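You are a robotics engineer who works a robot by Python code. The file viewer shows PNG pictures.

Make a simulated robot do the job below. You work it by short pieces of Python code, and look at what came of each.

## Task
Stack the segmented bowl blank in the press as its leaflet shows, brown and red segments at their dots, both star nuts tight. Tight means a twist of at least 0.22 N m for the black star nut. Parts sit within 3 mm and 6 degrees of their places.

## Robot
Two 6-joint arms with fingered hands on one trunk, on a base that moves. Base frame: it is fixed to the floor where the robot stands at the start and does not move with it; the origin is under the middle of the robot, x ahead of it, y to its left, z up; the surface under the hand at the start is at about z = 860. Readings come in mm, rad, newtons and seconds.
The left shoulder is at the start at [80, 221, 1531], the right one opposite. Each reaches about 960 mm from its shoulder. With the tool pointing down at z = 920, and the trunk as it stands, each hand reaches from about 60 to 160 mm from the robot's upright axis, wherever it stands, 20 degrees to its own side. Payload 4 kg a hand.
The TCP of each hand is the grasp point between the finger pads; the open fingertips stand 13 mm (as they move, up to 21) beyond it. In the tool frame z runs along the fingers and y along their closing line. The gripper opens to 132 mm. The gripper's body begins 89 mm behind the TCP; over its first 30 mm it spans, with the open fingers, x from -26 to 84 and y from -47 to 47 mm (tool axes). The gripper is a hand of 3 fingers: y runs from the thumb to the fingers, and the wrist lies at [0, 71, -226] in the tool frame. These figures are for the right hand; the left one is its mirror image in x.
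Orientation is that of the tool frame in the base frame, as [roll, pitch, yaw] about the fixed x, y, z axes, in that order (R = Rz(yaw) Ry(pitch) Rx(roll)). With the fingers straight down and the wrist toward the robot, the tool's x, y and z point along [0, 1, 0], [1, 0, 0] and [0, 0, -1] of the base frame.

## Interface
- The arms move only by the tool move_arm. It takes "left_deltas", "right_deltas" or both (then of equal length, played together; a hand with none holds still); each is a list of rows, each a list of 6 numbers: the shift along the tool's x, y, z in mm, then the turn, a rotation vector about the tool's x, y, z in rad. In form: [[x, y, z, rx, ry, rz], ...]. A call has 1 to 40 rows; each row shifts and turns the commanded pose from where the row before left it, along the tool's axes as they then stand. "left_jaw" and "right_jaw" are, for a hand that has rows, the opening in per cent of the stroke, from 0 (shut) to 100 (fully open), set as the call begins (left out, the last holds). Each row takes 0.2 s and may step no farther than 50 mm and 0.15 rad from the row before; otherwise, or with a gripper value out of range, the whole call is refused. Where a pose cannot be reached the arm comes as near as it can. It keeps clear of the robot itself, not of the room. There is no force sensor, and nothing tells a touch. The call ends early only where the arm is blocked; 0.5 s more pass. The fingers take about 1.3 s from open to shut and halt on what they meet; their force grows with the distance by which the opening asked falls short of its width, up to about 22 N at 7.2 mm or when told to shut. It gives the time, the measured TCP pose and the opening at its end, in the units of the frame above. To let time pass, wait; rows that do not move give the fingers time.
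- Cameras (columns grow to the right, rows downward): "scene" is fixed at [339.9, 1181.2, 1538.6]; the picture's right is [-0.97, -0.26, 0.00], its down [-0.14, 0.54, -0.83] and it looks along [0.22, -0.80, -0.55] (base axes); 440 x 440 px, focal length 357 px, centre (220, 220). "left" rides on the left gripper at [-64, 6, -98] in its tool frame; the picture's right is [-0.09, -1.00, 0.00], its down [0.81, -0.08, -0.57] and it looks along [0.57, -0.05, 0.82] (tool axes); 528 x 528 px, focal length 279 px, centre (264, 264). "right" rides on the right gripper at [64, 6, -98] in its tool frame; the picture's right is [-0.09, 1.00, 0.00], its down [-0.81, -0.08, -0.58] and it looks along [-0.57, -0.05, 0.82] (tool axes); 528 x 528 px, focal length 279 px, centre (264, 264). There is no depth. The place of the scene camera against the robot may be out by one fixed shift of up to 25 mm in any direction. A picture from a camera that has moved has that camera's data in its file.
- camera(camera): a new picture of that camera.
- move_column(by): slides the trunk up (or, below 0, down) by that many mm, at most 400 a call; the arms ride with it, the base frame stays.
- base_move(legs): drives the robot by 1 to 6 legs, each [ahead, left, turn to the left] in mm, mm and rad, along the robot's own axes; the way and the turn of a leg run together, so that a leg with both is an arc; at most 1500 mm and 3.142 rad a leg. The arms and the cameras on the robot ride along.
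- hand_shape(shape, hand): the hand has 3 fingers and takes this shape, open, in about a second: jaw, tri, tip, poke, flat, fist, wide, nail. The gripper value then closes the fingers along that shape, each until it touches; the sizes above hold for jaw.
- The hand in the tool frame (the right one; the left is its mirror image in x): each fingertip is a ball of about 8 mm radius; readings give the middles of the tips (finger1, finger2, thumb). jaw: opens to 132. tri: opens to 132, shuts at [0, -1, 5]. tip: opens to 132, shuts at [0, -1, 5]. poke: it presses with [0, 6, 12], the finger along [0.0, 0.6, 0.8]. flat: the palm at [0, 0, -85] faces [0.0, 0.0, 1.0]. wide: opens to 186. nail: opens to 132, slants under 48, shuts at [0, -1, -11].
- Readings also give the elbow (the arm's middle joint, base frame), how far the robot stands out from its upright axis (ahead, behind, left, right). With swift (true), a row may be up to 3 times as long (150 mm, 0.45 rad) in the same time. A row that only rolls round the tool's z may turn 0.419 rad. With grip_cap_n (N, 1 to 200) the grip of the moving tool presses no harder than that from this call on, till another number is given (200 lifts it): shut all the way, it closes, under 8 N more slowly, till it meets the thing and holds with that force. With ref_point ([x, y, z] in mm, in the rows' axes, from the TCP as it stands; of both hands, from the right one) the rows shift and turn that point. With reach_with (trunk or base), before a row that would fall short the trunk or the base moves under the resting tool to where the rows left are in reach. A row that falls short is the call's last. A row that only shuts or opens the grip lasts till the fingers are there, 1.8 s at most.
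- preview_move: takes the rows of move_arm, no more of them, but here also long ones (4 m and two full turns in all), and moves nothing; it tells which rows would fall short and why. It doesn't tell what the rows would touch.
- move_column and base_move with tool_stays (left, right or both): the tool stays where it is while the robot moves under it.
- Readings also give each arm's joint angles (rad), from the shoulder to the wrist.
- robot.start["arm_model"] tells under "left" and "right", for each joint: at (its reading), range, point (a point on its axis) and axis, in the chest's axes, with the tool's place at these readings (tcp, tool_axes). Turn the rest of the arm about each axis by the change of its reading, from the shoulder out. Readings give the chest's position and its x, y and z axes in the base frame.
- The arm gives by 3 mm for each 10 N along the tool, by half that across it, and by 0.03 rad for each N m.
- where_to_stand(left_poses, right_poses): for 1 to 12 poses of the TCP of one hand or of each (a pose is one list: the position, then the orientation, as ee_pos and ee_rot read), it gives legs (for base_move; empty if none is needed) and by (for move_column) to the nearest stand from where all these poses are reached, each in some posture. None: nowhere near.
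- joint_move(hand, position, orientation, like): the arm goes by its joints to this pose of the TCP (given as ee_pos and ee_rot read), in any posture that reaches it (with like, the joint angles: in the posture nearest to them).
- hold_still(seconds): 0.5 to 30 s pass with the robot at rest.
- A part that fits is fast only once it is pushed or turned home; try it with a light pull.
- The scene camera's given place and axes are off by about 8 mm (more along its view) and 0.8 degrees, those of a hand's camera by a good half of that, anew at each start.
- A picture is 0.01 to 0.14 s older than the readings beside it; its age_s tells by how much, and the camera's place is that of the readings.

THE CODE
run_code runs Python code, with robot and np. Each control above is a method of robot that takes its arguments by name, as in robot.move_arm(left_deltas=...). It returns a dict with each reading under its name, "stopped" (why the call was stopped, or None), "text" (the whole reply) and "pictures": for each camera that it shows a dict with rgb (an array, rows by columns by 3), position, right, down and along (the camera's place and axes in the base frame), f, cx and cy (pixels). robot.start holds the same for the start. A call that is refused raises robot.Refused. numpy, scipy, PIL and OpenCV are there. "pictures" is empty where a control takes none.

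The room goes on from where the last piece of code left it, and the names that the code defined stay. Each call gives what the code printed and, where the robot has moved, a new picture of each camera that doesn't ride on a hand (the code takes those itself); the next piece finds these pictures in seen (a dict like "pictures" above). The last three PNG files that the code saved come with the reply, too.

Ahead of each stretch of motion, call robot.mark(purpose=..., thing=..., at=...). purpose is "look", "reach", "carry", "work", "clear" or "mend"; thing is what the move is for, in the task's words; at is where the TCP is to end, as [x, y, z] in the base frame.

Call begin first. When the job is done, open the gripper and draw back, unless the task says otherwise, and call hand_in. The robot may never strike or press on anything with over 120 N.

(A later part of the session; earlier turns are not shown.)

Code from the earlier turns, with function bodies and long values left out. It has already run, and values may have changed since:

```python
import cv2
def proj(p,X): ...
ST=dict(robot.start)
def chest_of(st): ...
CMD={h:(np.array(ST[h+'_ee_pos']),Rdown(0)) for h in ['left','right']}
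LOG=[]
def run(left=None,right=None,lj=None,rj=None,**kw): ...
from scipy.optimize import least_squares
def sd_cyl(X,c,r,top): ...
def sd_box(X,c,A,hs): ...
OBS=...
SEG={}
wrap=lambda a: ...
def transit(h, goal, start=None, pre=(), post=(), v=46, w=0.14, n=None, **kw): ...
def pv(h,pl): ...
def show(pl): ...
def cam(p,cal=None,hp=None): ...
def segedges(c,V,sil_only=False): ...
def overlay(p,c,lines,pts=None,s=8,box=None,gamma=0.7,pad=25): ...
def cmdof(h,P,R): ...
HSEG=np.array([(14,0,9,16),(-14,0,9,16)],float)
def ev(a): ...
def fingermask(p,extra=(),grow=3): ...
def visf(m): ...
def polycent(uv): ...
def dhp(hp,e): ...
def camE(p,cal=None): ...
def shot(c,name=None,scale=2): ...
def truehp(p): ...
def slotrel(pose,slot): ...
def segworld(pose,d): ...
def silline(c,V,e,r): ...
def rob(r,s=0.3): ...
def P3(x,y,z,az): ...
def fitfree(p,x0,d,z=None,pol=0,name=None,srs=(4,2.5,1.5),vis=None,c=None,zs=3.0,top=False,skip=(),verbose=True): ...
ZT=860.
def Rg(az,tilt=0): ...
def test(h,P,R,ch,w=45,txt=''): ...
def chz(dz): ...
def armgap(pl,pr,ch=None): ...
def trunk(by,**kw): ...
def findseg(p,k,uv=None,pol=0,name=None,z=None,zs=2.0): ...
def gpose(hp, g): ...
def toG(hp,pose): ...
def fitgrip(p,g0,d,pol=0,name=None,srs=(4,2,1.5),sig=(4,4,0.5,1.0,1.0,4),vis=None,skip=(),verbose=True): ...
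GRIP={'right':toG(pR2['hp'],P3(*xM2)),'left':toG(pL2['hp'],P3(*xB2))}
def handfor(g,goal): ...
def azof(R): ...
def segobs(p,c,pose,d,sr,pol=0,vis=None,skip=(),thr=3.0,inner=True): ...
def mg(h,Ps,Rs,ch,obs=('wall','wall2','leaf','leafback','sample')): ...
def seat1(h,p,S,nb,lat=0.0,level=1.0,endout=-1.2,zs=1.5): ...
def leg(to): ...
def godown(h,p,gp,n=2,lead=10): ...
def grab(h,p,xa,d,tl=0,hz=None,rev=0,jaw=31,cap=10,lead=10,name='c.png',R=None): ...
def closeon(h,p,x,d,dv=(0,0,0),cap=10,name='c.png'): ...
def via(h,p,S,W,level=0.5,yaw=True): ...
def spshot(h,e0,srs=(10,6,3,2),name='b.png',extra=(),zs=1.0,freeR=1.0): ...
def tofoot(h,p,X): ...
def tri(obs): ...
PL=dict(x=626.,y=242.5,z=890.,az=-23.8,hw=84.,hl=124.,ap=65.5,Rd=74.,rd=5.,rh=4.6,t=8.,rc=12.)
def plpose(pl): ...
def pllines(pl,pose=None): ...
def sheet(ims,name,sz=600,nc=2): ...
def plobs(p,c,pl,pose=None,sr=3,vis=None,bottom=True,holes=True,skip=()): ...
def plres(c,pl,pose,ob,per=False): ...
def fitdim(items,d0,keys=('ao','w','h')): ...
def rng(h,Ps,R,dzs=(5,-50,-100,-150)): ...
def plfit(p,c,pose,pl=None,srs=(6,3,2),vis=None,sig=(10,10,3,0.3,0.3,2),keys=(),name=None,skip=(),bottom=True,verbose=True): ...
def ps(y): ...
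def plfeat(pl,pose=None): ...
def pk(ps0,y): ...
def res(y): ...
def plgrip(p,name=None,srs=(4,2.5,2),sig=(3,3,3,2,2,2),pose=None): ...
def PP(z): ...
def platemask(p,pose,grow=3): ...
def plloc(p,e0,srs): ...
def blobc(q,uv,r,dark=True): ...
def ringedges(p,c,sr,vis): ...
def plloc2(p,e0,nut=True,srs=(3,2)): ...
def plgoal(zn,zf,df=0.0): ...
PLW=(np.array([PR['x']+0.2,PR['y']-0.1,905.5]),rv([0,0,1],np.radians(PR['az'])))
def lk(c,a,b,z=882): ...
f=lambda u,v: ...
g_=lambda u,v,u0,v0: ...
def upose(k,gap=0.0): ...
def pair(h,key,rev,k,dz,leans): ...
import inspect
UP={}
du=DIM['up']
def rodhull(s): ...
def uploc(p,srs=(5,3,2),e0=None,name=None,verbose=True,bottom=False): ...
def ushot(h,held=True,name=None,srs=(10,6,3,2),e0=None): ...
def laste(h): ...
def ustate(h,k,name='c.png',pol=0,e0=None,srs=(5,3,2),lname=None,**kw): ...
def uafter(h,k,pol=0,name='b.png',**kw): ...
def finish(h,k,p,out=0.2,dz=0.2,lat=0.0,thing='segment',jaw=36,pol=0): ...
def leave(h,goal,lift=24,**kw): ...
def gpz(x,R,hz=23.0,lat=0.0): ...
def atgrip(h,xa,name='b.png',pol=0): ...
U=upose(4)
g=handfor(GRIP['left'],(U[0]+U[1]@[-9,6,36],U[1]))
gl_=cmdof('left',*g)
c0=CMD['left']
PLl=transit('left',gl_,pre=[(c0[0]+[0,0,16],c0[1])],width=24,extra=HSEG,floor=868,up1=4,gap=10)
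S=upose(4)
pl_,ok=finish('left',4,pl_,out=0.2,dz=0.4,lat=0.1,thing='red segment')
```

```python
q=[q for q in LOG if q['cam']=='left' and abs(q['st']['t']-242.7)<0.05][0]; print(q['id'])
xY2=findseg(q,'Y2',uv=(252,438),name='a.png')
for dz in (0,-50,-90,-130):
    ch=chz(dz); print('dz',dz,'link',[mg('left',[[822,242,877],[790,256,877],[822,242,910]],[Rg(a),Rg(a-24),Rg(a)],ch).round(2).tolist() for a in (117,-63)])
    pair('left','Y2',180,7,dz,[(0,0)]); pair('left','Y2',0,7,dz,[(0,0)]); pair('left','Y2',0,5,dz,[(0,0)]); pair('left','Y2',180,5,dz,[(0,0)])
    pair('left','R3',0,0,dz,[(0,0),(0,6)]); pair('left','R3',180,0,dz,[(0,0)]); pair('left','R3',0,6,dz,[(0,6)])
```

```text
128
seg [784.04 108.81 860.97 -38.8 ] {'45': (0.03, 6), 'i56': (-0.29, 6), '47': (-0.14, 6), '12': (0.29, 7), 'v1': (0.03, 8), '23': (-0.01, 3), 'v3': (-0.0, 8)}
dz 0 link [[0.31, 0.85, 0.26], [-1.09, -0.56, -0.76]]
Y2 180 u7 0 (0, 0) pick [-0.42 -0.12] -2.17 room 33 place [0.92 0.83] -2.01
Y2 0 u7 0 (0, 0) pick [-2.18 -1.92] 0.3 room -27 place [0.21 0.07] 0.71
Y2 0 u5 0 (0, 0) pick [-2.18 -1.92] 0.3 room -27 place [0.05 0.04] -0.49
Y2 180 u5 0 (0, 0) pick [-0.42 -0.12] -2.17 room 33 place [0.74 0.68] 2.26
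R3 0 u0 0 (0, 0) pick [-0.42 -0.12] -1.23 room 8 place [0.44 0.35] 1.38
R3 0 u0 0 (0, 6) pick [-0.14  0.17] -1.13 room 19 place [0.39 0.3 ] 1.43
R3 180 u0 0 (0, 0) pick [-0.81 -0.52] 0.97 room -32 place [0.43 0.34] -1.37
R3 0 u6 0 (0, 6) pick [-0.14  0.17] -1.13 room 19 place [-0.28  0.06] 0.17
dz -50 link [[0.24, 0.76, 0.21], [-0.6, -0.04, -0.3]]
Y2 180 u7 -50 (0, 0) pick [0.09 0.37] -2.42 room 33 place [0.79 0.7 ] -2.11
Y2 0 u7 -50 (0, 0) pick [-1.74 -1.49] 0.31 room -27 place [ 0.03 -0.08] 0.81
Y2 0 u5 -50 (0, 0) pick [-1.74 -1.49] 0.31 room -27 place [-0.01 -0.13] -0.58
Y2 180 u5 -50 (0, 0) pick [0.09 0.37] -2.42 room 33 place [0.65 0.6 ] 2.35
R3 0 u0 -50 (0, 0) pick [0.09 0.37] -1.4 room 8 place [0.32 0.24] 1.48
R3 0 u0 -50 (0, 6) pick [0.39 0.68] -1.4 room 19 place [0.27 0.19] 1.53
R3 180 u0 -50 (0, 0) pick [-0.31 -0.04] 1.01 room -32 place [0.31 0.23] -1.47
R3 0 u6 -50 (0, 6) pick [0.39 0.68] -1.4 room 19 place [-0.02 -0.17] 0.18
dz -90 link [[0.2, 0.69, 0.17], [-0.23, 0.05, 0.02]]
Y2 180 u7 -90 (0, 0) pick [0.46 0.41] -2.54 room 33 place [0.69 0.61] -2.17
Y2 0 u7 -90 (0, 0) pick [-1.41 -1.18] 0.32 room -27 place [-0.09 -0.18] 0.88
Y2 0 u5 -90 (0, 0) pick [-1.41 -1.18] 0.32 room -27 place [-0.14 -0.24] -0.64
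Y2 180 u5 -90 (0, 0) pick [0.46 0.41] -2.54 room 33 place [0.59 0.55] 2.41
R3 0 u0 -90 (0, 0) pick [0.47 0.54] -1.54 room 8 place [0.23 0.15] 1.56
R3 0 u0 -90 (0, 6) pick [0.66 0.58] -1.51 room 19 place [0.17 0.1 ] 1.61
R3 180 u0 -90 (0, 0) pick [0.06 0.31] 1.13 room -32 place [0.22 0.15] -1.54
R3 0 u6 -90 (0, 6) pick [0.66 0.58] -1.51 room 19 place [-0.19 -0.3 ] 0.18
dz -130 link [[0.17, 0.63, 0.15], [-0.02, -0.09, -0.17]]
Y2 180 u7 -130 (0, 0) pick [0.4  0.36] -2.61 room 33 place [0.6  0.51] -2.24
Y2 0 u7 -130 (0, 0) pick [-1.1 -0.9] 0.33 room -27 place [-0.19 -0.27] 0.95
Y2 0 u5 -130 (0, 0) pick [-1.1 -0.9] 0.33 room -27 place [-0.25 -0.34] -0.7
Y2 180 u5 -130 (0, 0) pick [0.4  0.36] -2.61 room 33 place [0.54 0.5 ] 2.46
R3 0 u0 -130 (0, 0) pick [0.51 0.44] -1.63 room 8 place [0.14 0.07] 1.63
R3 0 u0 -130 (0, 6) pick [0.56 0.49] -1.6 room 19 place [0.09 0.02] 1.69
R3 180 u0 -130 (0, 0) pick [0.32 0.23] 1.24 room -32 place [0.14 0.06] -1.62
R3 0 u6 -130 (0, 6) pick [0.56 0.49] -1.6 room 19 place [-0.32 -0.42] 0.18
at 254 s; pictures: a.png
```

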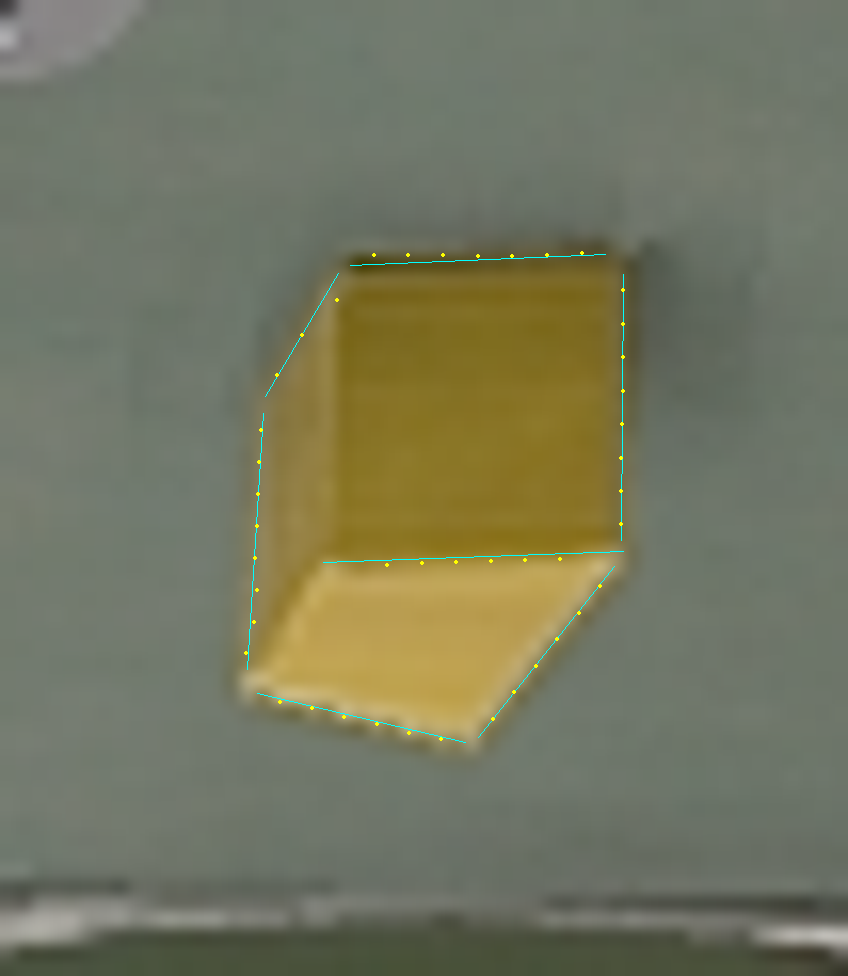

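```python
SEG['Y2']=np.array([781.,106.5,-38.5]); s=SEG['Y2']
gl_=cmdof('left',np.array([s[0],s[1],ZT+23.5+32+65]),Rg(s[2]+180))
PLl=leave('left',gl_,26,width=41,floor=900,gap=14); show(PLl); pv('left',PLl); print(armgap(PLl,[CMD['right']]))
```

```text
left clear {'wall': 29, 'ring': 7, 'plate': 26} margin 0.08 self 185.0 tilt 7.0 zmax 976.0 len 466.0 458.0
[338. 200. 945.] az -3 tilt 7
[345. 196. 950.] az -6 tilt 6
[361. 188. 957.] az -14 tilt 5
[376. 180. 960.] az -22 tilt 5
[392. 173. 960.] az -29 tilt 4
[408. 165. 959.] az -37 tilt 4
[424. 158. 958.] az -45 tilt 4
[440. 152. 956.] az -52 tilt 5
[456. 146. 954.] az -60 tilt 5
[472. 141. 952.] az -68 tilt 6
[488. 137. 951.] az -75 tilt 6
[504. 135. 952.] az -83 tilt 6
[520. 133. 952.] az -91 tilt 7
[536. 131. 953.] az -99 tilt 7
[552. 129. 955.] az -106 tilt 7
[568. 128. 956.] az -114 tilt 7
[585. 126. 958.] az -122 tilt 7
[601. 124. 960.] az -130 tilt 7
[617. 123. 961.] az -138 tilt 7
[633. 121. 963.] az -145 tilt 7
[649. 119. 965.] az -153 tilt 6
[666. 117. 966.] az -161 tilt 6
[682. 116. 968.] az -169 tilt 5
[698. 114. 969.] az -176 tilt 5
[714. 112. 971.] az 176 tilt 4
[730. 110. 972.] az 168 tilt 4
[746. 108. 974.] az 161 tilt 3
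[762. 106. 975.] az 153 tilt 2
[777. 105. 976.] az 145 tilt 1
[785. 104. 976.] az 142 tilt 0
every row is in reach
[124. 130. 146. 163. 181. 194. 202. 212. 221. 228. 235. 243. 250. 258. 265. 272. 279. 287. 295. 303. 311. 320. 321. 322. 322. 322. 322. 322. 322. 322.]
at 254 s; pictures: scene
```

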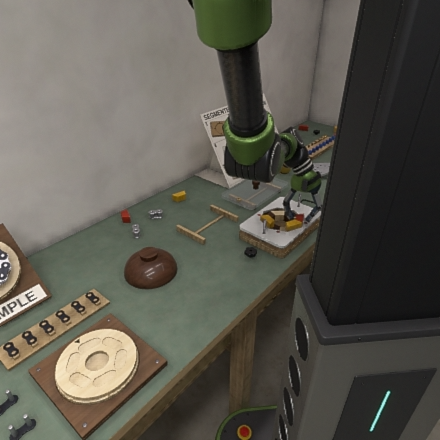

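```python
robot.mark(purpose='reach',thing='yellow segment',at=[float(s[0]),float(s[1]),ZT+23.5])
r=run(left=PLl,lj=41/1.86)
if not r['stopped']:
    trunk(-65)
    pl_=shot('left','a.png'); xY2=findseg(pl_,'Y2',name='b.png')
```

```text
left t 261.3 pos [784.1 106.9 977.9] err [-0.9  3.4  1.9] rot err deg [-0.04  0.22  0.1 ] w 40.6 stopped None
trunk [ -1.7  -1.3 -65.2] None [-769.0, 71.0]
left t 262.7 pos [784.8 106.9 913.6] err [-0.2  3.4  2.6] rot err deg [-0.04  0.22  0.1 ] w 40.6 stopped None
right t 262.7 pos [112.  149.9 937.3] err [ 2.  -0.1  2.3] rot err deg [-0.02  0.01  0.26] w 36.4 stopped None
seg [782.85 107.53 861.68 -38.99] {'45': (-0.02, 43), 'i56': (-0.25, 24), '67': (-0.06, 27), '47': (-0.04, 19), '12': (0.11, 20), 'v2': (0.18, 6), 'v1': (-0.3, 6)}
at 263 s; pictures: scene, a.png, b.png
```

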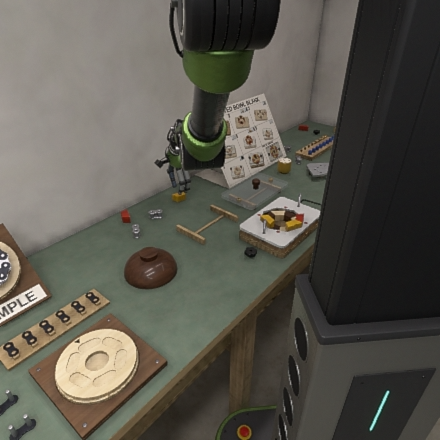

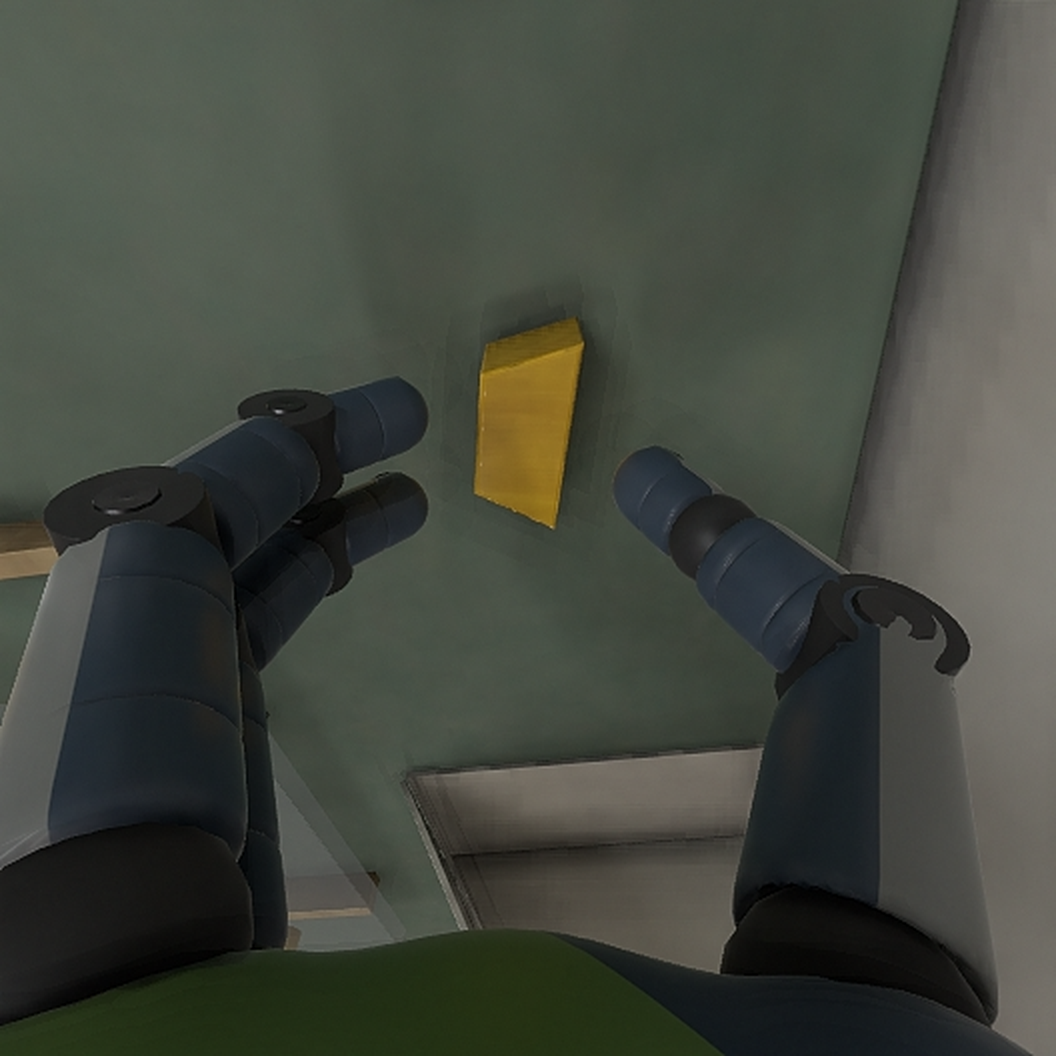

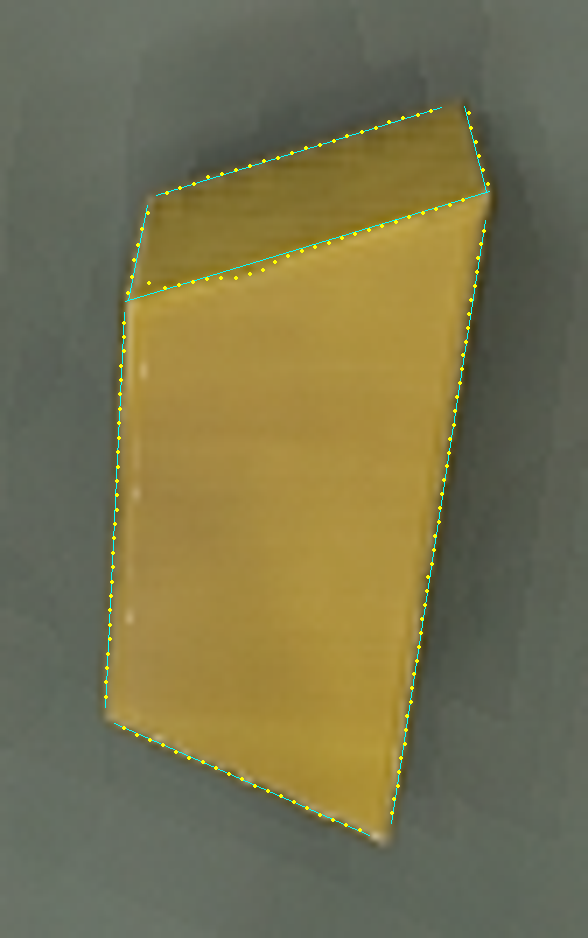

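```python
gp=gpz(xY2,Rg(xY2[3]+180),23.3,0)
run(left=godown('left',pl_,gp,n=3))
pl_,x=atgrip('left',xY2)
g0=toG(pl_['hp'],P3(*x)); print(g0[0].round(2))
if abs(g0[0][0])<2 and abs(g0[0][1])<4 and 21<g0[0][2]<25: pl_=closeon('left',pl_,x,du)
```

```text
left t 264.1 pos [784.8 103.8 884. ] err [-0.6  1.4  1.5] rot err deg [0.02 0.22 0.19] w 40.6 stopped None
seg [781.32 105.17 855.73 -39.11] {'i56': (0.12, 26), '67': (0.14, 11), '47': (0.02, 21), '12': (-0.04, 22)}
tips in segment frame (out,lat,z) [[-23.9, 13.5, 21.5], [-24.7, -10.6, 21.7], [33.1, 3.0, 23.5]] yaw 0.2
[ 1.97  3.97 27.84]
at 264 s; pictures: scene, b.png
```

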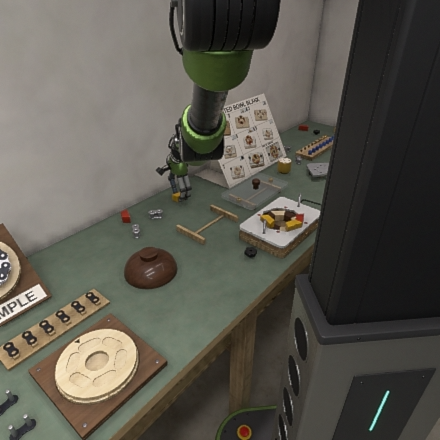

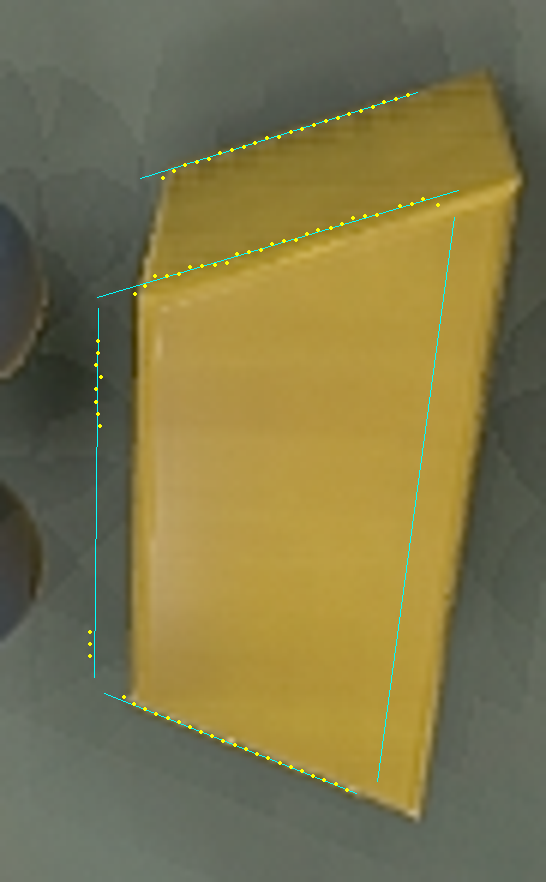

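```python
def atgrip(h,xa,name='b.png',pol=0,p=None):
    p=p or shot(h); c=camE(p); vis=visf(fingermask(p,grow=1)); best=None
    for o_ in (0,3,-3):
        x0=np.r_[xa[:2]+ev(xa[3])[:2]*o_,xa[3]]
        x=fitfree(p,x0,du,xa[2],vis=vis,srs=(5,3,1.5),pol=pol,verbose=False); ob=segobs(p,c,P3(*x),du,1.5,pol,vis); sc_=sum(np.minimum(E[:,3],25).sum() for e,E in ob)
        if best is None or sc_>best[0]: best=(sc_,x)
    x=fitfree(p,best[1][[0,1,3]],du,best[1][2],name=name,vis=vis,srs=(2,1.5),pol=pol)
    P_,R_=P3(*x); T=np.array(ST[h+'_fingertips'])@p['hp'][1].T+p['hp'][0]
    print('tips in segment frame (out,lat,z)',((T-P_)@R_).round(1).tolist(),'yaw',np.degrees(wrap(2*np.radians(azof(p['hp'][1][None])[0]-x[3]))/2).round(2),'grip',toG(p['hp'],P3(*x))[0].round(2)); return p,x
pl_,x=atgrip('left',xY2,p=pl_)
```

```text
seg [785.7  105.54 861.03 -38.96] {'45': (-0.06, 49), 'i56': (-0.5, 28), '67': (-0.08, 31), '47': (-0.01, 22), '12': (0.07, 24), 'v2': (0.22, 9), 'v1': (-0.45, 8)}
tips in segment frame (out,lat,z) [[-27.0, 10.5, 16.2], [-27.9, -13.6, 16.4], [30.0, -0.1, 18.2]] yaw 0.05 grip [-1.09  0.8  22.55]
at 264 s; pictures: b.png
```

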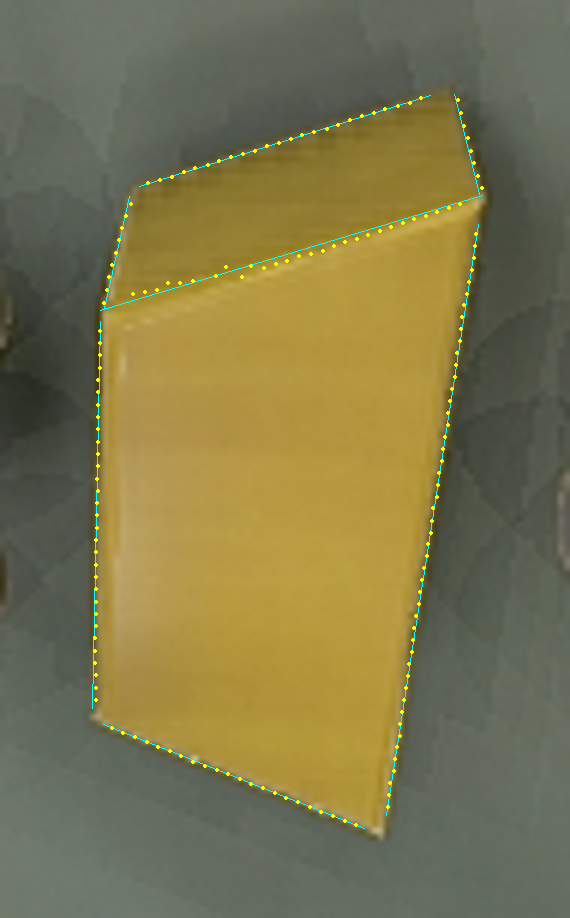

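```python
pl_=closeon('left',pl_,x,du); print(ST['left_gripper_width'])
OBS['lid']=lambda X:sd_box(X,np.array([535,-45,877.]),PLW[1],np.array([95,135,17.]))
U=upose(7); g=handfor(GRIP['left'],(U[0]+U[1]@[-3,0,36],U[1])); gl_=cmdof('left',*g); c0=CMD['left']
PLl=transit('left',gl_,pre=[(c0[0]+[0,0,16],c0[1])],width=24,extra=HSEG,floor=868,up1=4,gap=10)
show(PLl)
if 19<ST['left_gripper_width']<24 and pv('left',PLl) and armgap(PLl,[CMD['right']]).min()>60:
    robot.mark(purpose='carry',thing='yellow segment',at=[float(x) for x in handfor(GRIP['left'],U)[0]])
    run(left=PLl)
    pl_=ushot('left',True,'a.png',e0=np.array([-1,2,-1,0,0,0.])); GRIP['left']=fitgrip(pl_,GRIP['left'],du,name='c.png')
    print(slotrel(gpose(truehp(pl_),GRIP['left']),upose(7)))
```

```text
left t 266.4 pos [785.2 104.7 883.9] err [-0.2  2.3  1.4] rot err deg [0.02 0.22 0.19] w 20.7 stopped None
grip change [ 2.   -0.11  0.59  0.19 -0.22 -0.65] {'45': (-0.01, 49), 'i56': (-0.27, 30), '67': (-0.02, 31), '47': (-0.04, 22), '12': (0.06, 24), 'v2': (-0.54, 9), 'v1': (-1.06, 7)}
[-1.03 -1.27 21.97]
20.7
left clear {'ring': 4, 'plate': 23, 'stand': 26, 'floor': 5} margin 0.5 self 143.0 tilt 1.0 zmax 967.0 len 377.0 366.0
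[780. 102. 901.] az 141 tilt 0
[738. 103. 913.] az 140 tilt 1
[695. 107. 921.] az 140 tilt 1
[653. 113. 929.] az 139 tilt 1
[611. 121. 937.] az 138 tilt 1
[569. 129. 946.] az 137 tilt 1
[527. 138. 955.] az 136 tilt 1
[485. 148. 963.] az 135 tilt 1
[443. 160. 967.] az 134 tilt 0
[429. 164. 953.] az 133 tilt 0
every row is in reach
left t 269.5 pos [428.8 161.5 959.3] err [-0.5 -2.6  6.2] rot err deg [0.19 0.21 0.37] w 20.7 stopped None
locate 142 [-1.89  0.04  1.28  0.4  -0.22 -0.01] {'t0': (-0.05, 56), 't3': (0.04, 30), 'ot0': (0.05, 29), 'ot2': (-0.02, 16)}
grip change [ 0.13  0.15 -0.11 -0.02 -0.7  -0.16] {'45': (-0.06, 49), 'i56': (-0.11, 30), '67': (-0.08, 31), '47': (-0.04, 22), '12': (0.09, 24), 'v2': (-0.41, 9), 'v1': (-0.34, 8)}
[ 0.79 -2.26 38.15  0.31 -0.33  0.28]
at 269 s; pictures: scene, a.png, c.png
```

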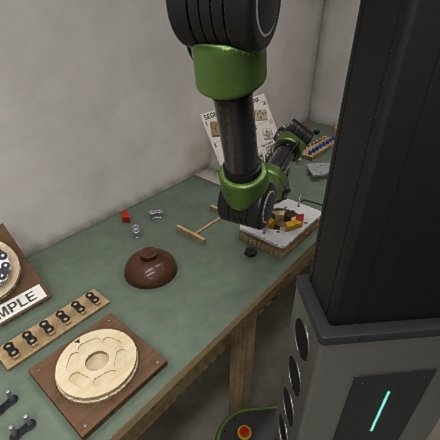

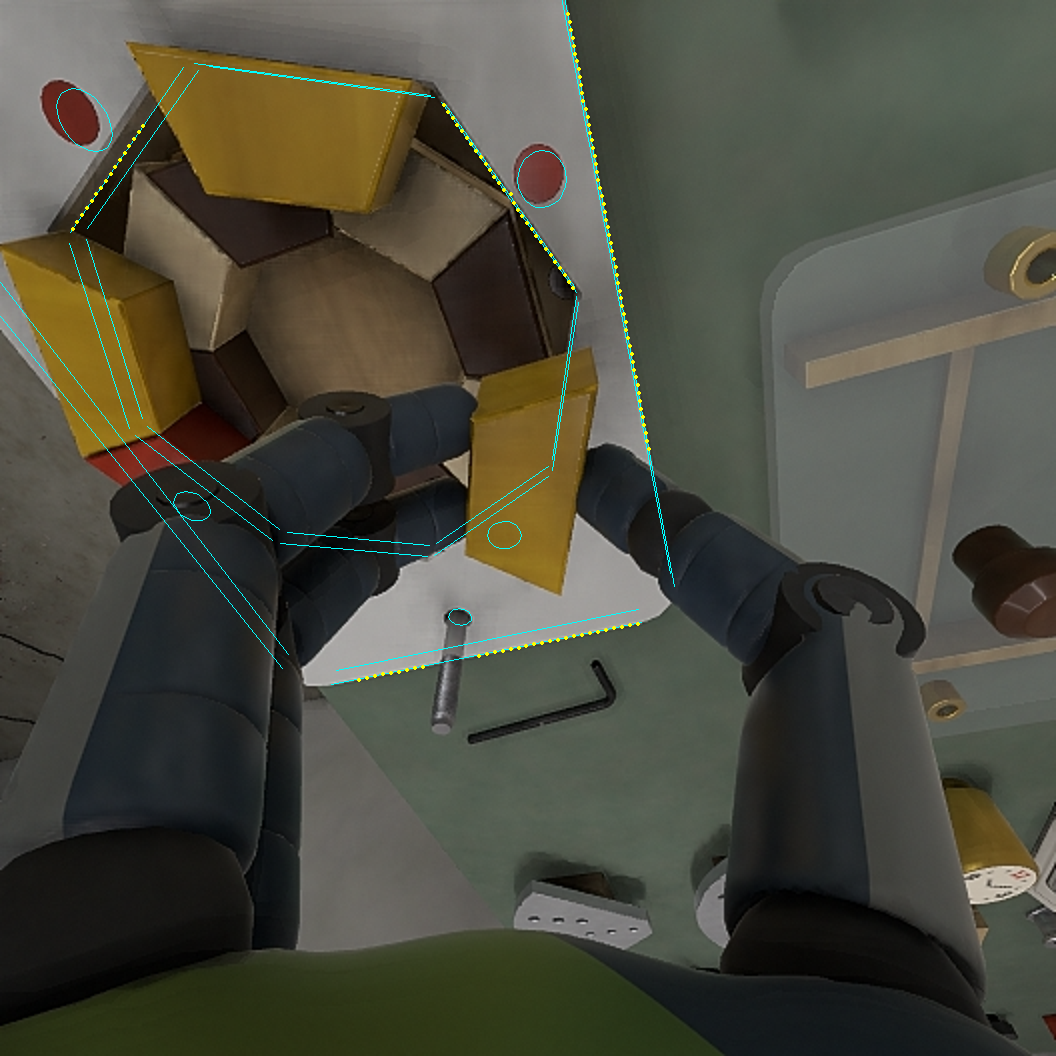

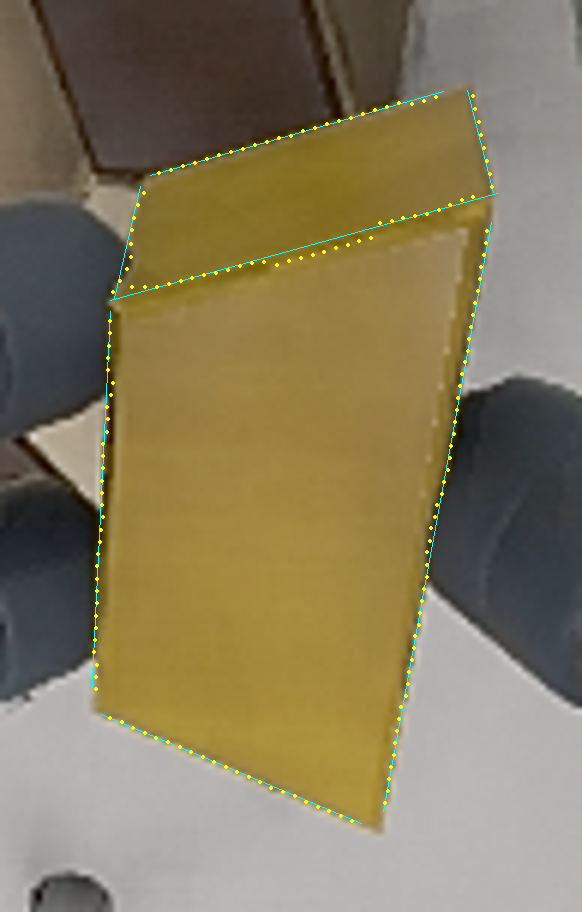

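```python
from scipy.ndimage import label as cc_label
def dotblobs(p,e):
    c=cam(p,None,dhp(p['hp'],e)); L,C=plfeat(PL,PLW); a=p['rgb'].astype(float); red=(a[...,0]-(a[...,1]+a[...,2])/2>0.16*a[...,0]+4)&(a[...,1]-a[...,2]<0.25*a[...,0])
    lb,n=cc_label(red); out=[]
    for k in range(4):
        uv,zz=proj(c,C['d%d'%k]); 
        if zz.min()<20: continue
        area=cv2.contourArea(uv.astype(np.float32)); m=uv.mean(0); best=None
        for i in range(1,n+1):
            ys,xs=np.nonzero(lb==i)
            if not 0.7*area<len(xs)<1.35*area: continue
            q=np.array([xs.mean()+.5,ys.mean()+.5]); d=np.linalg.norm(q-m)
            if d<25 and (best is None or d<best[0]): best=(d,q)
        if best: out.append((k,best[1]))
    return out
def uploc(p,srs=(5,3,2),e0=None,name=None,verbose=True,bottom=False,segs=True):
    e=np.array(p['e'] if e0 is None else e0,float); vis=visf(p['mask']); L,C=plfeat(PL,PLW); SG=np.array([5,5,3,0.15,0.15,0.3])
    db=dotblobs(p,e)
    def dres(e): c=cam(p,None,dhp(p['hp'],e)); return np.concatenate([(polycent(proj(c,C['d%d'%k])[0])-q)/0.5 for k,q in db]+[np.zeros(0)])
    if db:
        e00=e.copy(); e=least_squares(lambda e:np.r_[dres(e),(e-np.r_[e00[:3],0,0,0])/np.array([4,4,1.5,0.1,0.1,0.2])],e).x
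        srs=[s for s in srs if s<=(4 if len(db)>1 else 6)]
    for sr in srs:
        ob=plobs(p,cam(p,None,dhp(p['hp'],e)),PL,PLW,sr,vis,bottom=bottom,holes=False)
        e=least_squares(lambda e:np.r_[rob(plres(cam(p,None,dhp(p['hp'],e)),PL,PLW,ob),0.35),dres(e),e/SG],e).x
    p['e']=e; p['uob']=ob; c=camE(p)
    if verbose: print('locate',p['id'],e.round(2),'dots',[k for k,q in db],(dres(e)*0.5).round(1),plres(c,PL,PLW,ob,True))
    if name:
        ls=[l for l in pllines(PL,PLW) if proj(c,np.array(l))[1].min()>15]
        for P_ in UP.values():
            V=segworld(P_,du); ls+=[silline(c,V,e_,du['r']) for e_ in segedges(c,V,True) if e_[1]-e_[0]!=4 and proj(c,V)[1].min()>15]
        overlay(p,c,ls,np.vstack([o[1][:,1:3] for o in ob]),s=2,box=(0,0,528,528),gamma=1).save(name)
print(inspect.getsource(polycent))
uploc(pl_,(6,3,2),np.array([-1,2,-1,0,0,0.]),'a.png'); print(slotrel(gpose(truehp(pl_),GRIP['left']),upose(7)))
```

```text
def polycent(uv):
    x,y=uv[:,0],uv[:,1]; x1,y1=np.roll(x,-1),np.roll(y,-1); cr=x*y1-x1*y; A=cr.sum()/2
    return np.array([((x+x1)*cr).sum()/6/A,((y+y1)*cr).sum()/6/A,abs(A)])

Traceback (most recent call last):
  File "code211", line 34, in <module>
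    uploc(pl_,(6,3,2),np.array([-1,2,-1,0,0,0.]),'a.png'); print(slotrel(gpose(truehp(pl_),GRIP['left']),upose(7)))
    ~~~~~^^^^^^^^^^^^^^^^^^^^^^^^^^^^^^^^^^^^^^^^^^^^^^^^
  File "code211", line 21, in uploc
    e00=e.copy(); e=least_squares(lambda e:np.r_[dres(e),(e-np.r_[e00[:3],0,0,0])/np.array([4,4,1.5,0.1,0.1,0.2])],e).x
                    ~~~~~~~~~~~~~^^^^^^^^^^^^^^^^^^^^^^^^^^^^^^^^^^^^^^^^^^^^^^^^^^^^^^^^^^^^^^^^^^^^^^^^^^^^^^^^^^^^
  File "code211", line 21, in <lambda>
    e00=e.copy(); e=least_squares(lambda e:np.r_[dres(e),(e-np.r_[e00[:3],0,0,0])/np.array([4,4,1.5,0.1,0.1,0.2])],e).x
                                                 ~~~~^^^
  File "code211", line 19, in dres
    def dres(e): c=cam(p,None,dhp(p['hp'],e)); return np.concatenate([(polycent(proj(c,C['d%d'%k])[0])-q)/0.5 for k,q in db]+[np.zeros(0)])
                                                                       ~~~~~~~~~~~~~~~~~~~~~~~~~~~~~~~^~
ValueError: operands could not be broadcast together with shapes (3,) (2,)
at 269 s; pictures: none, as the robot has not moved
```

```python
def uploc(p,srs=(5,3,2),e0=None,name=None,verbose=True,bottom=False,segs=True):
    e=np.array(p['e'] if e0 is None else e0,float); vis=visf(p['mask']); L,C=plfeat(PL,PLW); SG=np.array([5,5,3,0.15,0.15,0.3])
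    db=dotblobs(p,e)
    def dres(e): c=cam(p,None,dhp(p['hp'],e)); return np.concatenate([(polycent(proj(c,C['d%d'%k])[0])[:2]-q)/0.5 for k,q in db]+[np.zeros(0)])
    if db:
        e00=e.copy(); e=least_squares(lambda e:np.r_[dres(e),(e-np.r_[e00[:3],0,0,0])/np.array([4,4,1.5,0.1,0.1,0.2])],e).x
        srs=[s for s in srs if s<=(4 if len(db)>1 else 6)]
    for sr in srs:
        ob=plobs(p,cam(p,None,dhp(p['hp'],e)),PL,PLW,sr,vis,bottom=bottom,holes=False)
        e=least_squares(lambda e:np.r_[rob(plres(cam(p,None,dhp(p['hp'],e)),PL,PLW,ob),0.35),dres(e),e/SG],e).x
    p['e']=e; p['uob']=ob; c=camE(p)
    if verbose: print('locate',p['id'],e.round(2),'dots',[k for k,q in db],(dres(e)*0.5).round(1),plres(c,PL,PLW,ob,True))
    if name:
        ls=[l for l in pllines(PL,PLW) if proj(c,np.array(l))[1].min()>15]
        for P_ in UP.values():
            V=segworld(P_,du); ls+=[silline(c,V,e_,du['r']) for e_ in segedges(c,V,True) if e_[1]-e_[0]!=4 and proj(c,V)[1].min()>15]
        overlay(p,c,ls,np.vstack([o[1][:,1:3] for o in ob]),s=2,box=(0,0,528,528),gamma=1).save(name)
uploc(pl_,(6,3,2),np.array([-1,2,-1,0,0,0.]),'a.png'); print(slotrel(gpose(truehp(pl_),GRIP['left']),upose(7)))
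```

```text
locate 142 [-2.   -1.13 -1.08  0.05  0.08 -0.04] dots [0, 1] [ 0.2 -0.3 -0.  -0.2] {'t0': (0.09, 56), 't2': (0.05, 6), 't3': (-0.0, 30), 'ot0': (-0.15, 29), 'ot1': (0.61, 15), 'ot2': (-0.02, 17), 'ot7': (-0.91, 5), 'd0': (0.04, 24), 'd1': (-0.01, 24)}
[ 1.59 -3.31 35.78 -0.14 -0.39  0.25]
at 269 s; pictures: a.png
```

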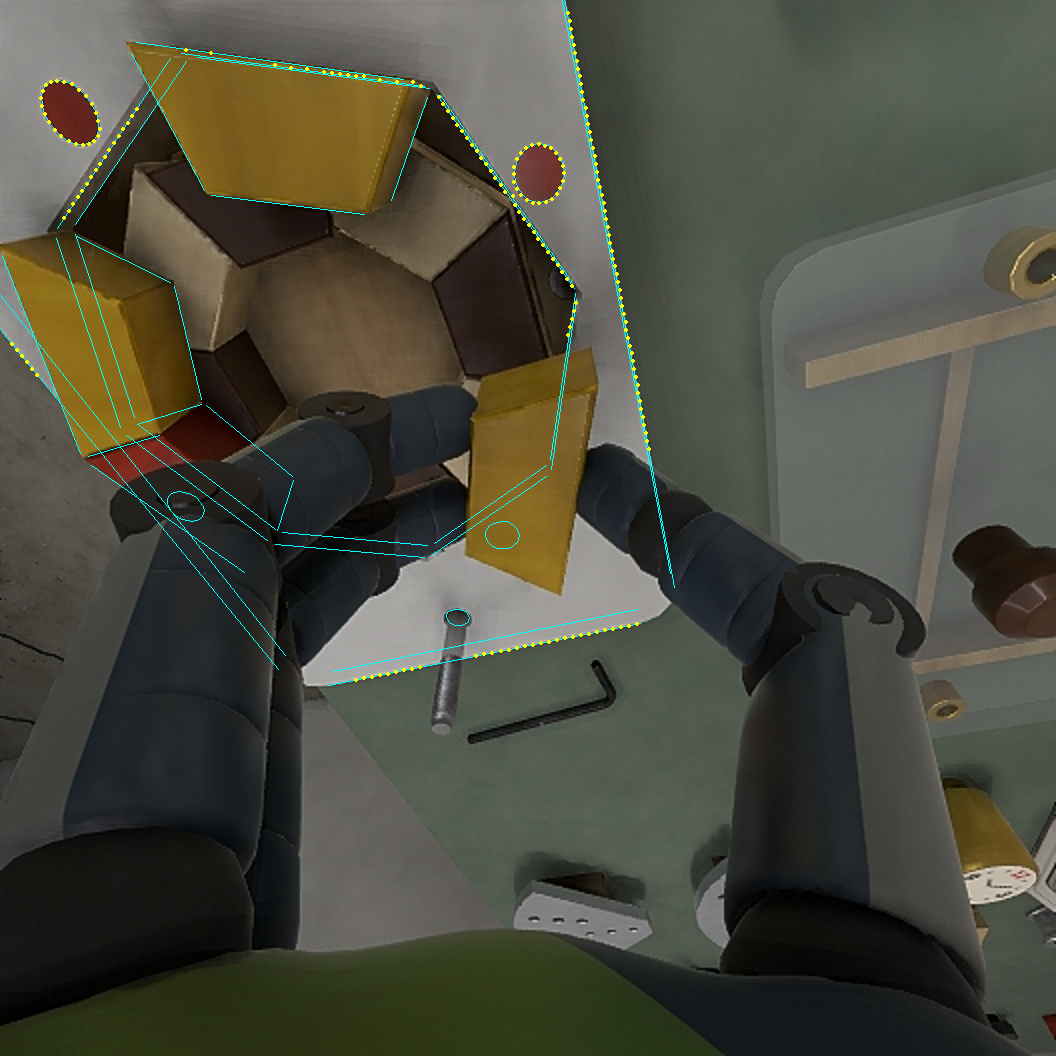

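```python
S=upose(7); Ll=via('left',pl_,S,[((-4,0,28),1),((-4,0,7),2),((-1.5,0,2.8),1)],level=0.5)
run(left=Ll); pl_=ustate('left',7,name='c.png',lname='a.png')
```

```text
left t 270.7 pos [429.  169.8 921.9] err [-0.7  1.3  1.8] rot err deg [0.04 0.17 0.1 ] w 20.7 stopped None
locate 143 [-3.3  -1.38 -1.39  0.19  0.15  0.16] dots [0, 3] [ 0.4 -0.8  0.  -0.1] {'t0': (0.1, 57), 't3': (-0.11, 34), 'ot0': (-0.43, 29), 'ot1': (0.94, 36), 'ot2': (-0.34, 11), 'ot5': (0.23, 6), 'ot6': (0.1, 12), 'd0': (0.12, 24), 'd3': (-0.09, 24)}
grip change [ 0.03 -0.01  0.09  0.01 -0.2   0.07] {'45': (-0.09, 49), 'i56': (-0.11, 30), '67': (-0.08, 31), '47': (-0.03, 22), '12': (0.11, 24), 'v2': (0.06, 9), 'v1': (-0.65, 8)}
  in slot 7 out,lat,z,tilts,yaw [-3.33  2.57  0.5   0.03 -0.34 -0.08]
at 271 s; pictures: scene, a.png, c.png
```

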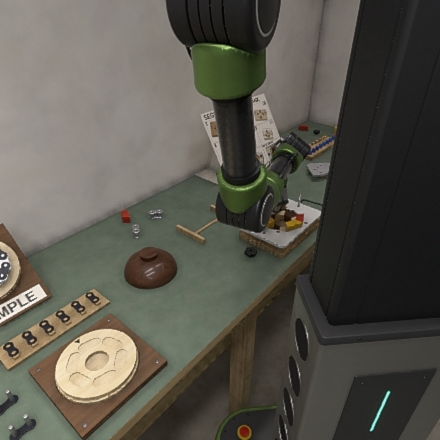

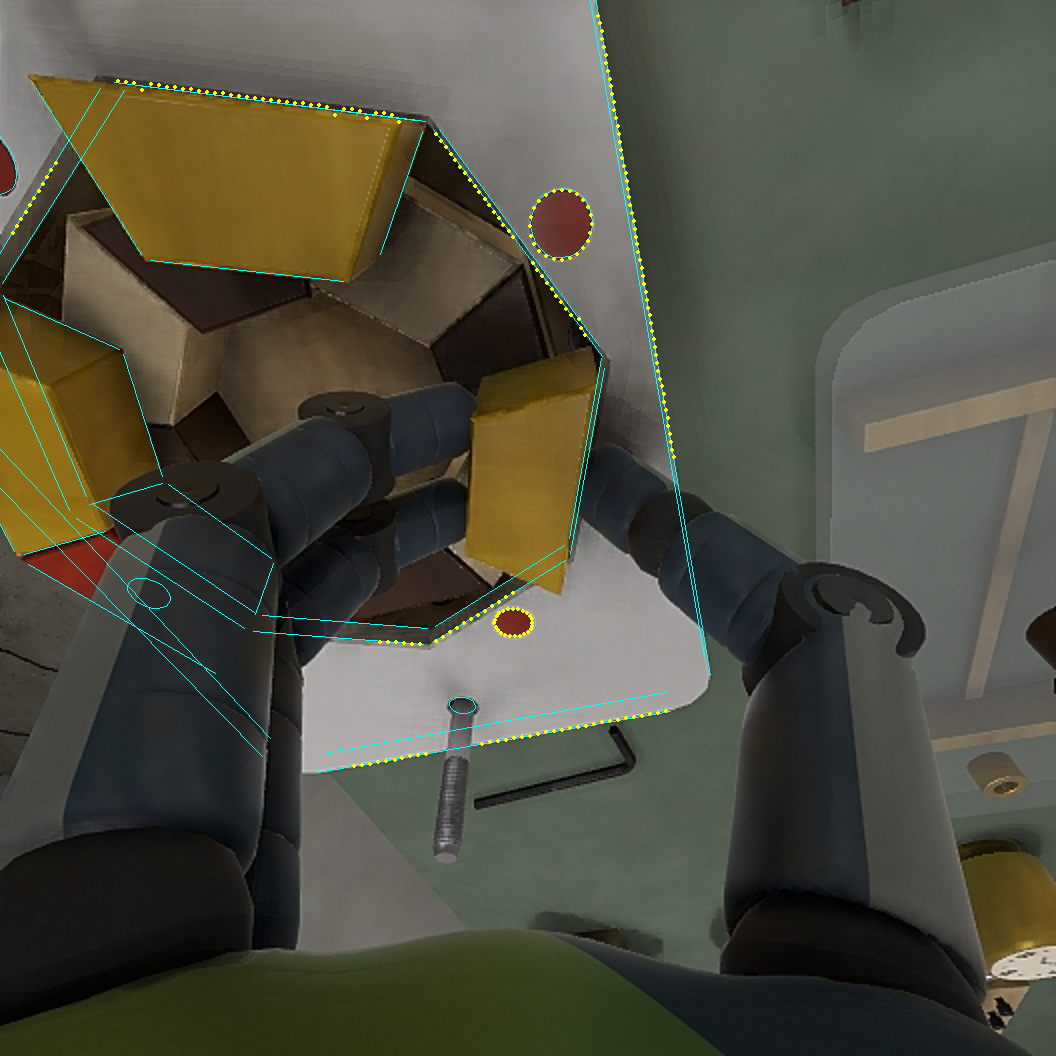

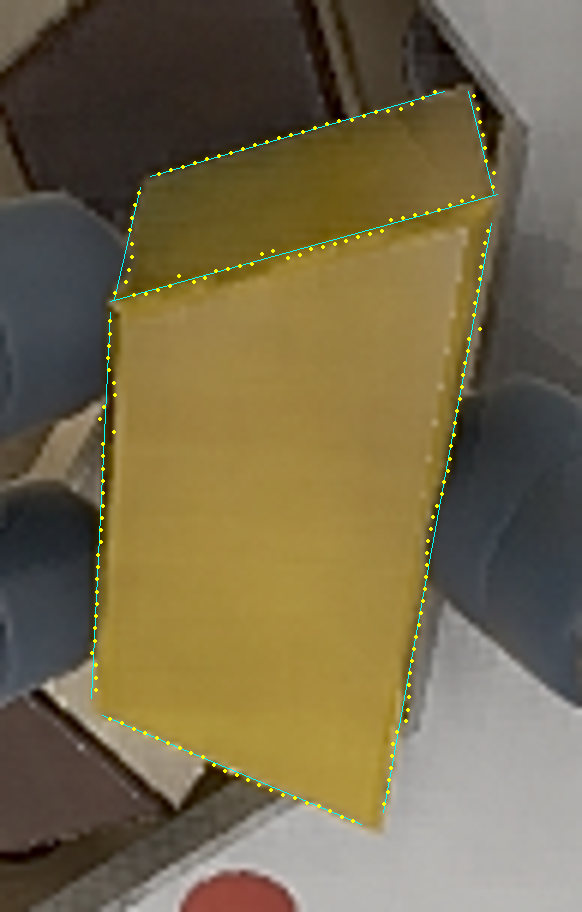

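```python
_plobs0=plobs
def plobs(p,c,pl,pose=None,sr=3,vis=None,bottom=True,holes=True,skip=()):
    return _plobs0(p,c,pl,pose,sr,vis,bottom,holes,tuple(skip)+tuple('ot%d'%k for k in UP)+tuple('ob%d'%k for k in UP))
uploc(pl_,(3,2)); print(slotrel(gpose(truehp(pl_),GRIP['left']),S))
pl_,ok=finish('left',7,pl_,out=0.2,dz=0.3,lat=-0.1,thing='yellow segment')
```

```text
locate 143 [-3.23 -1.08 -1.4  -0.05  0.12  0.1 ] dots [0, 3] [ 0.5 -0.1  0.3  0. ] {'t0': (0.12, 57), 't3': (0.04, 34), 'ot0': (-0.09, 30), 'ot2': (-0.01, 11), 'ot5': (-0.0, 6), 'ot6': (-0.21, 12), 'd0': (0.11, 24), 'd3': (-0.07, 24)}
[-3.43  2.77  0.49 -0.11 -0.53 -0.15]
left t 271.2 pos [429.8 166.3 923.5] err [-0.2  2.4  3.6] rot err deg [0.16 0.12 0.1 ] w 20.7 stopped None
locate 144 [-1.84 -0.78 -0.62  0.03  0.1   0.02] dots [0, 3] [ 0.4 -0.   0.3 -0. ] {'t0': (0.11, 57), 't3': (0.03, 33), 'ot0': (-0.07, 32), 'ot2': (-0.1, 6), 'ot5': (0.03, 4), 'ot6': (-0.2, 12), 'd0': (0.11, 24), 'd3': (-0.05, 24)}
grip change [-0.06 -0.11 -0.15  0.09  0.25 -0.05] {'45': (-0.06, 49), 'i56': (-0.19, 26), '67': (-0.1, 31), '47': (-0.02, 22), '12': (0.11, 24), 'v2': (0.1, 8), 'v1': (-0.31, 8)}
  in slot 7 out,lat,z,tilts,yaw [-0.09  0.25  0.55  0.02 -0.28 -0.22]
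left t 272.4 pos [429.9 166.2 923.7] err [-0.1  2.3  3.8] rot err deg [0.04 0.17 0.1 ] w 36.9 stopped None
locate 145 [-1.83 -0.8  -0.67  0.03  0.12  0.01] dots [0, 3] [ 0.5 -0.2  0.3  0. ] {'t0': (0.12, 62), 't3': (0.02, 35), 'ot0': (-0.08, 33), 'ot2': (-0.07, 6), 'ot5': (-0.02, 8), 'ot6': (-0.19, 11), 'd0': (0.14, 24), 'd3': (-0.05, 24)}
seg [429.43 165.17 899.34 -47.37] {'45': (-0.16, 49), 'i56': (-0.41, 28), '67': (-0.17, 31), '47': (0.05, 22), '12': (0.06, 24), 'v2': (-0.48, 9), 'v1': (-0.13, 8)}
  placed 7 [ 0.02  0.67 -0.26  0.    0.   -0.11]
at 272 s; pictures: scene, c.png, b.png
```

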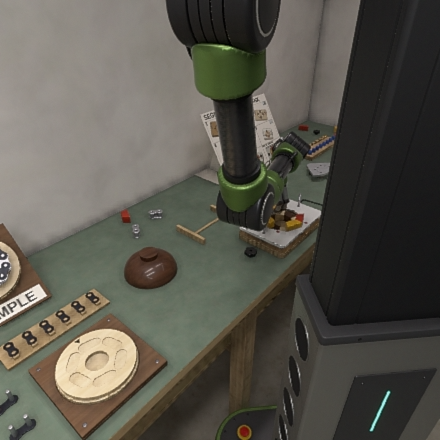

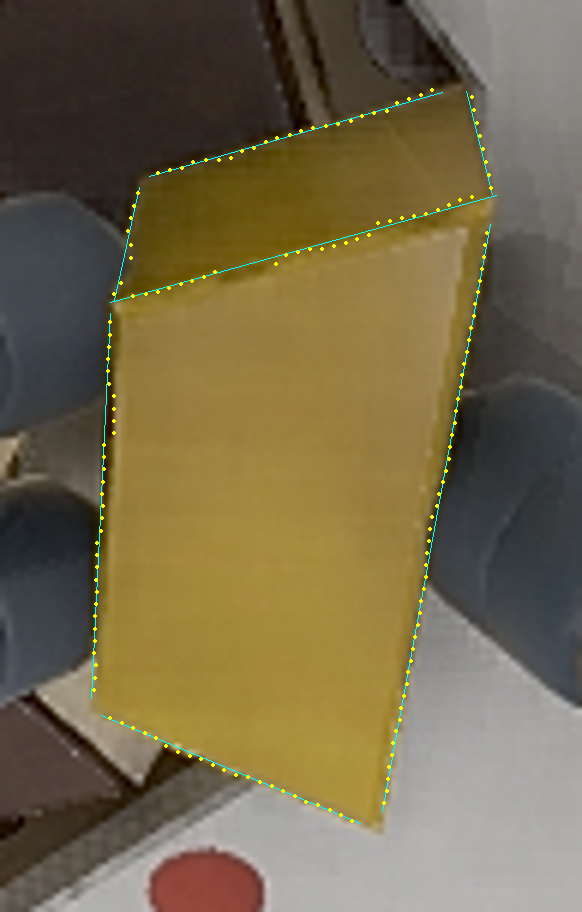

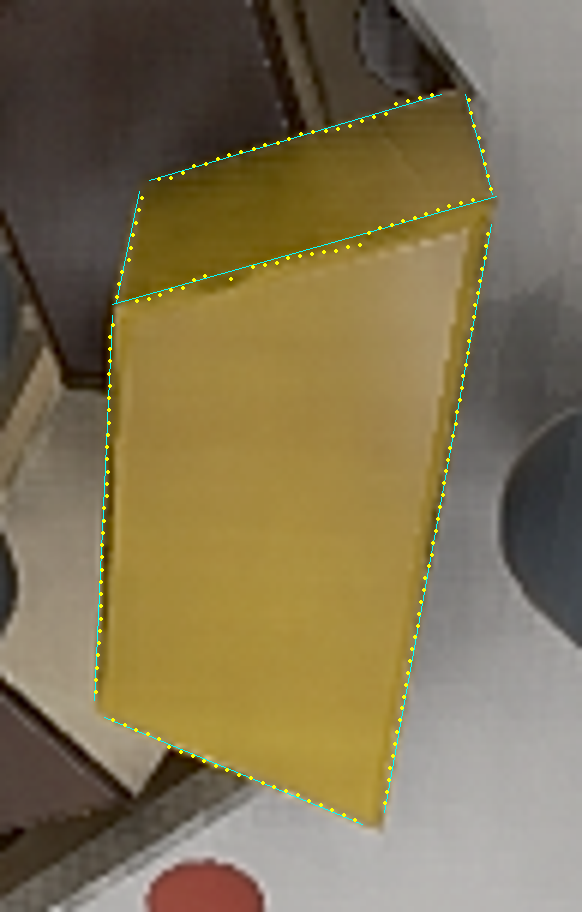

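```python
gl_=cmdof('left',np.array([819,240,912.]),Rg(-153)); ch=chest_of(ST)
test('left',gl_[0],gl_[1],ch,66); test('left',[819,240,876],Rg(-153),ch,66); test('left',[787,253,876],Rg(-177),ch,66)
PLl=leave('left',gl_,26,width=66,floor=880,up1=5,gap=10); show(PLl)
if pv('left',PLl):
    robot.mark(purpose='mend',thing='chain link',at=[819.,240.,877.])
    run(left=PLl[:2]); 
```

```text
left margin 0.57 q [ 0.2   0.48  0.    1.   -0.7  -1.44 -1.59] self 276.0 {'link2': 14}
 left margin 0.6 q [ 0.19  0.49  0.    0.88 -0.71 -1.36 -1.51] self 280.0 {'link2': 6}
 left margin 0.81 q [ 0.17  0.3   0.    1.18 -0.66 -1.19 -1.9 ] self 215.0 {'link2': -18, 'stand': 14}
left clear {'ring': 9, 'plate': 26, 'link2': 14, 'stand': 25, 'floor': 14} margin 0.57 self 144.0 tilt 1.0 zmax 948.0 len 403.0 402.0
[430. 164. 946.] az 133 tilt 0
[451. 166. 948.] az 137 tilt 1
[494. 171. 947.] az 144 tilt 1
[536. 177. 942.] az 152 tilt 1
[578. 184. 937.] az 159 tilt 1
[620. 191. 932.] az 166 tilt 1
[662. 199. 927.] az 174 tilt 1
[704. 208. 922.] az -179 tilt 1
[746. 218. 918.] az -172 tilt 1
[786. 227. 914.] az -164 tilt 1
[817. 236. 910.] az -157 tilt 0
[823. 237. 908.] az -153 tilt 0
every row is in reach
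left t 273.4 pos [449.7 169.1 949.6] err [-1.5  2.9  1.6] rot err deg [-0.28  0.19  0.09] w 35.2 stopped None
at 273 s; pictures: scene
```

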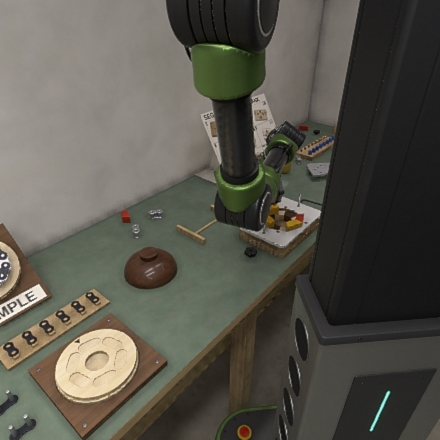

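```python
run(left=PLl[2:],lj=68/1.86); pl_=shot('left','a.png')
```

```text
left t 276.7 pos [821.4 237.8 910.6] err [-1.6  0.8  3.1] rot err deg [0.04 0.06 0.15] w 67.3 stopped None
at 277 s; pictures: scene, a.png
```

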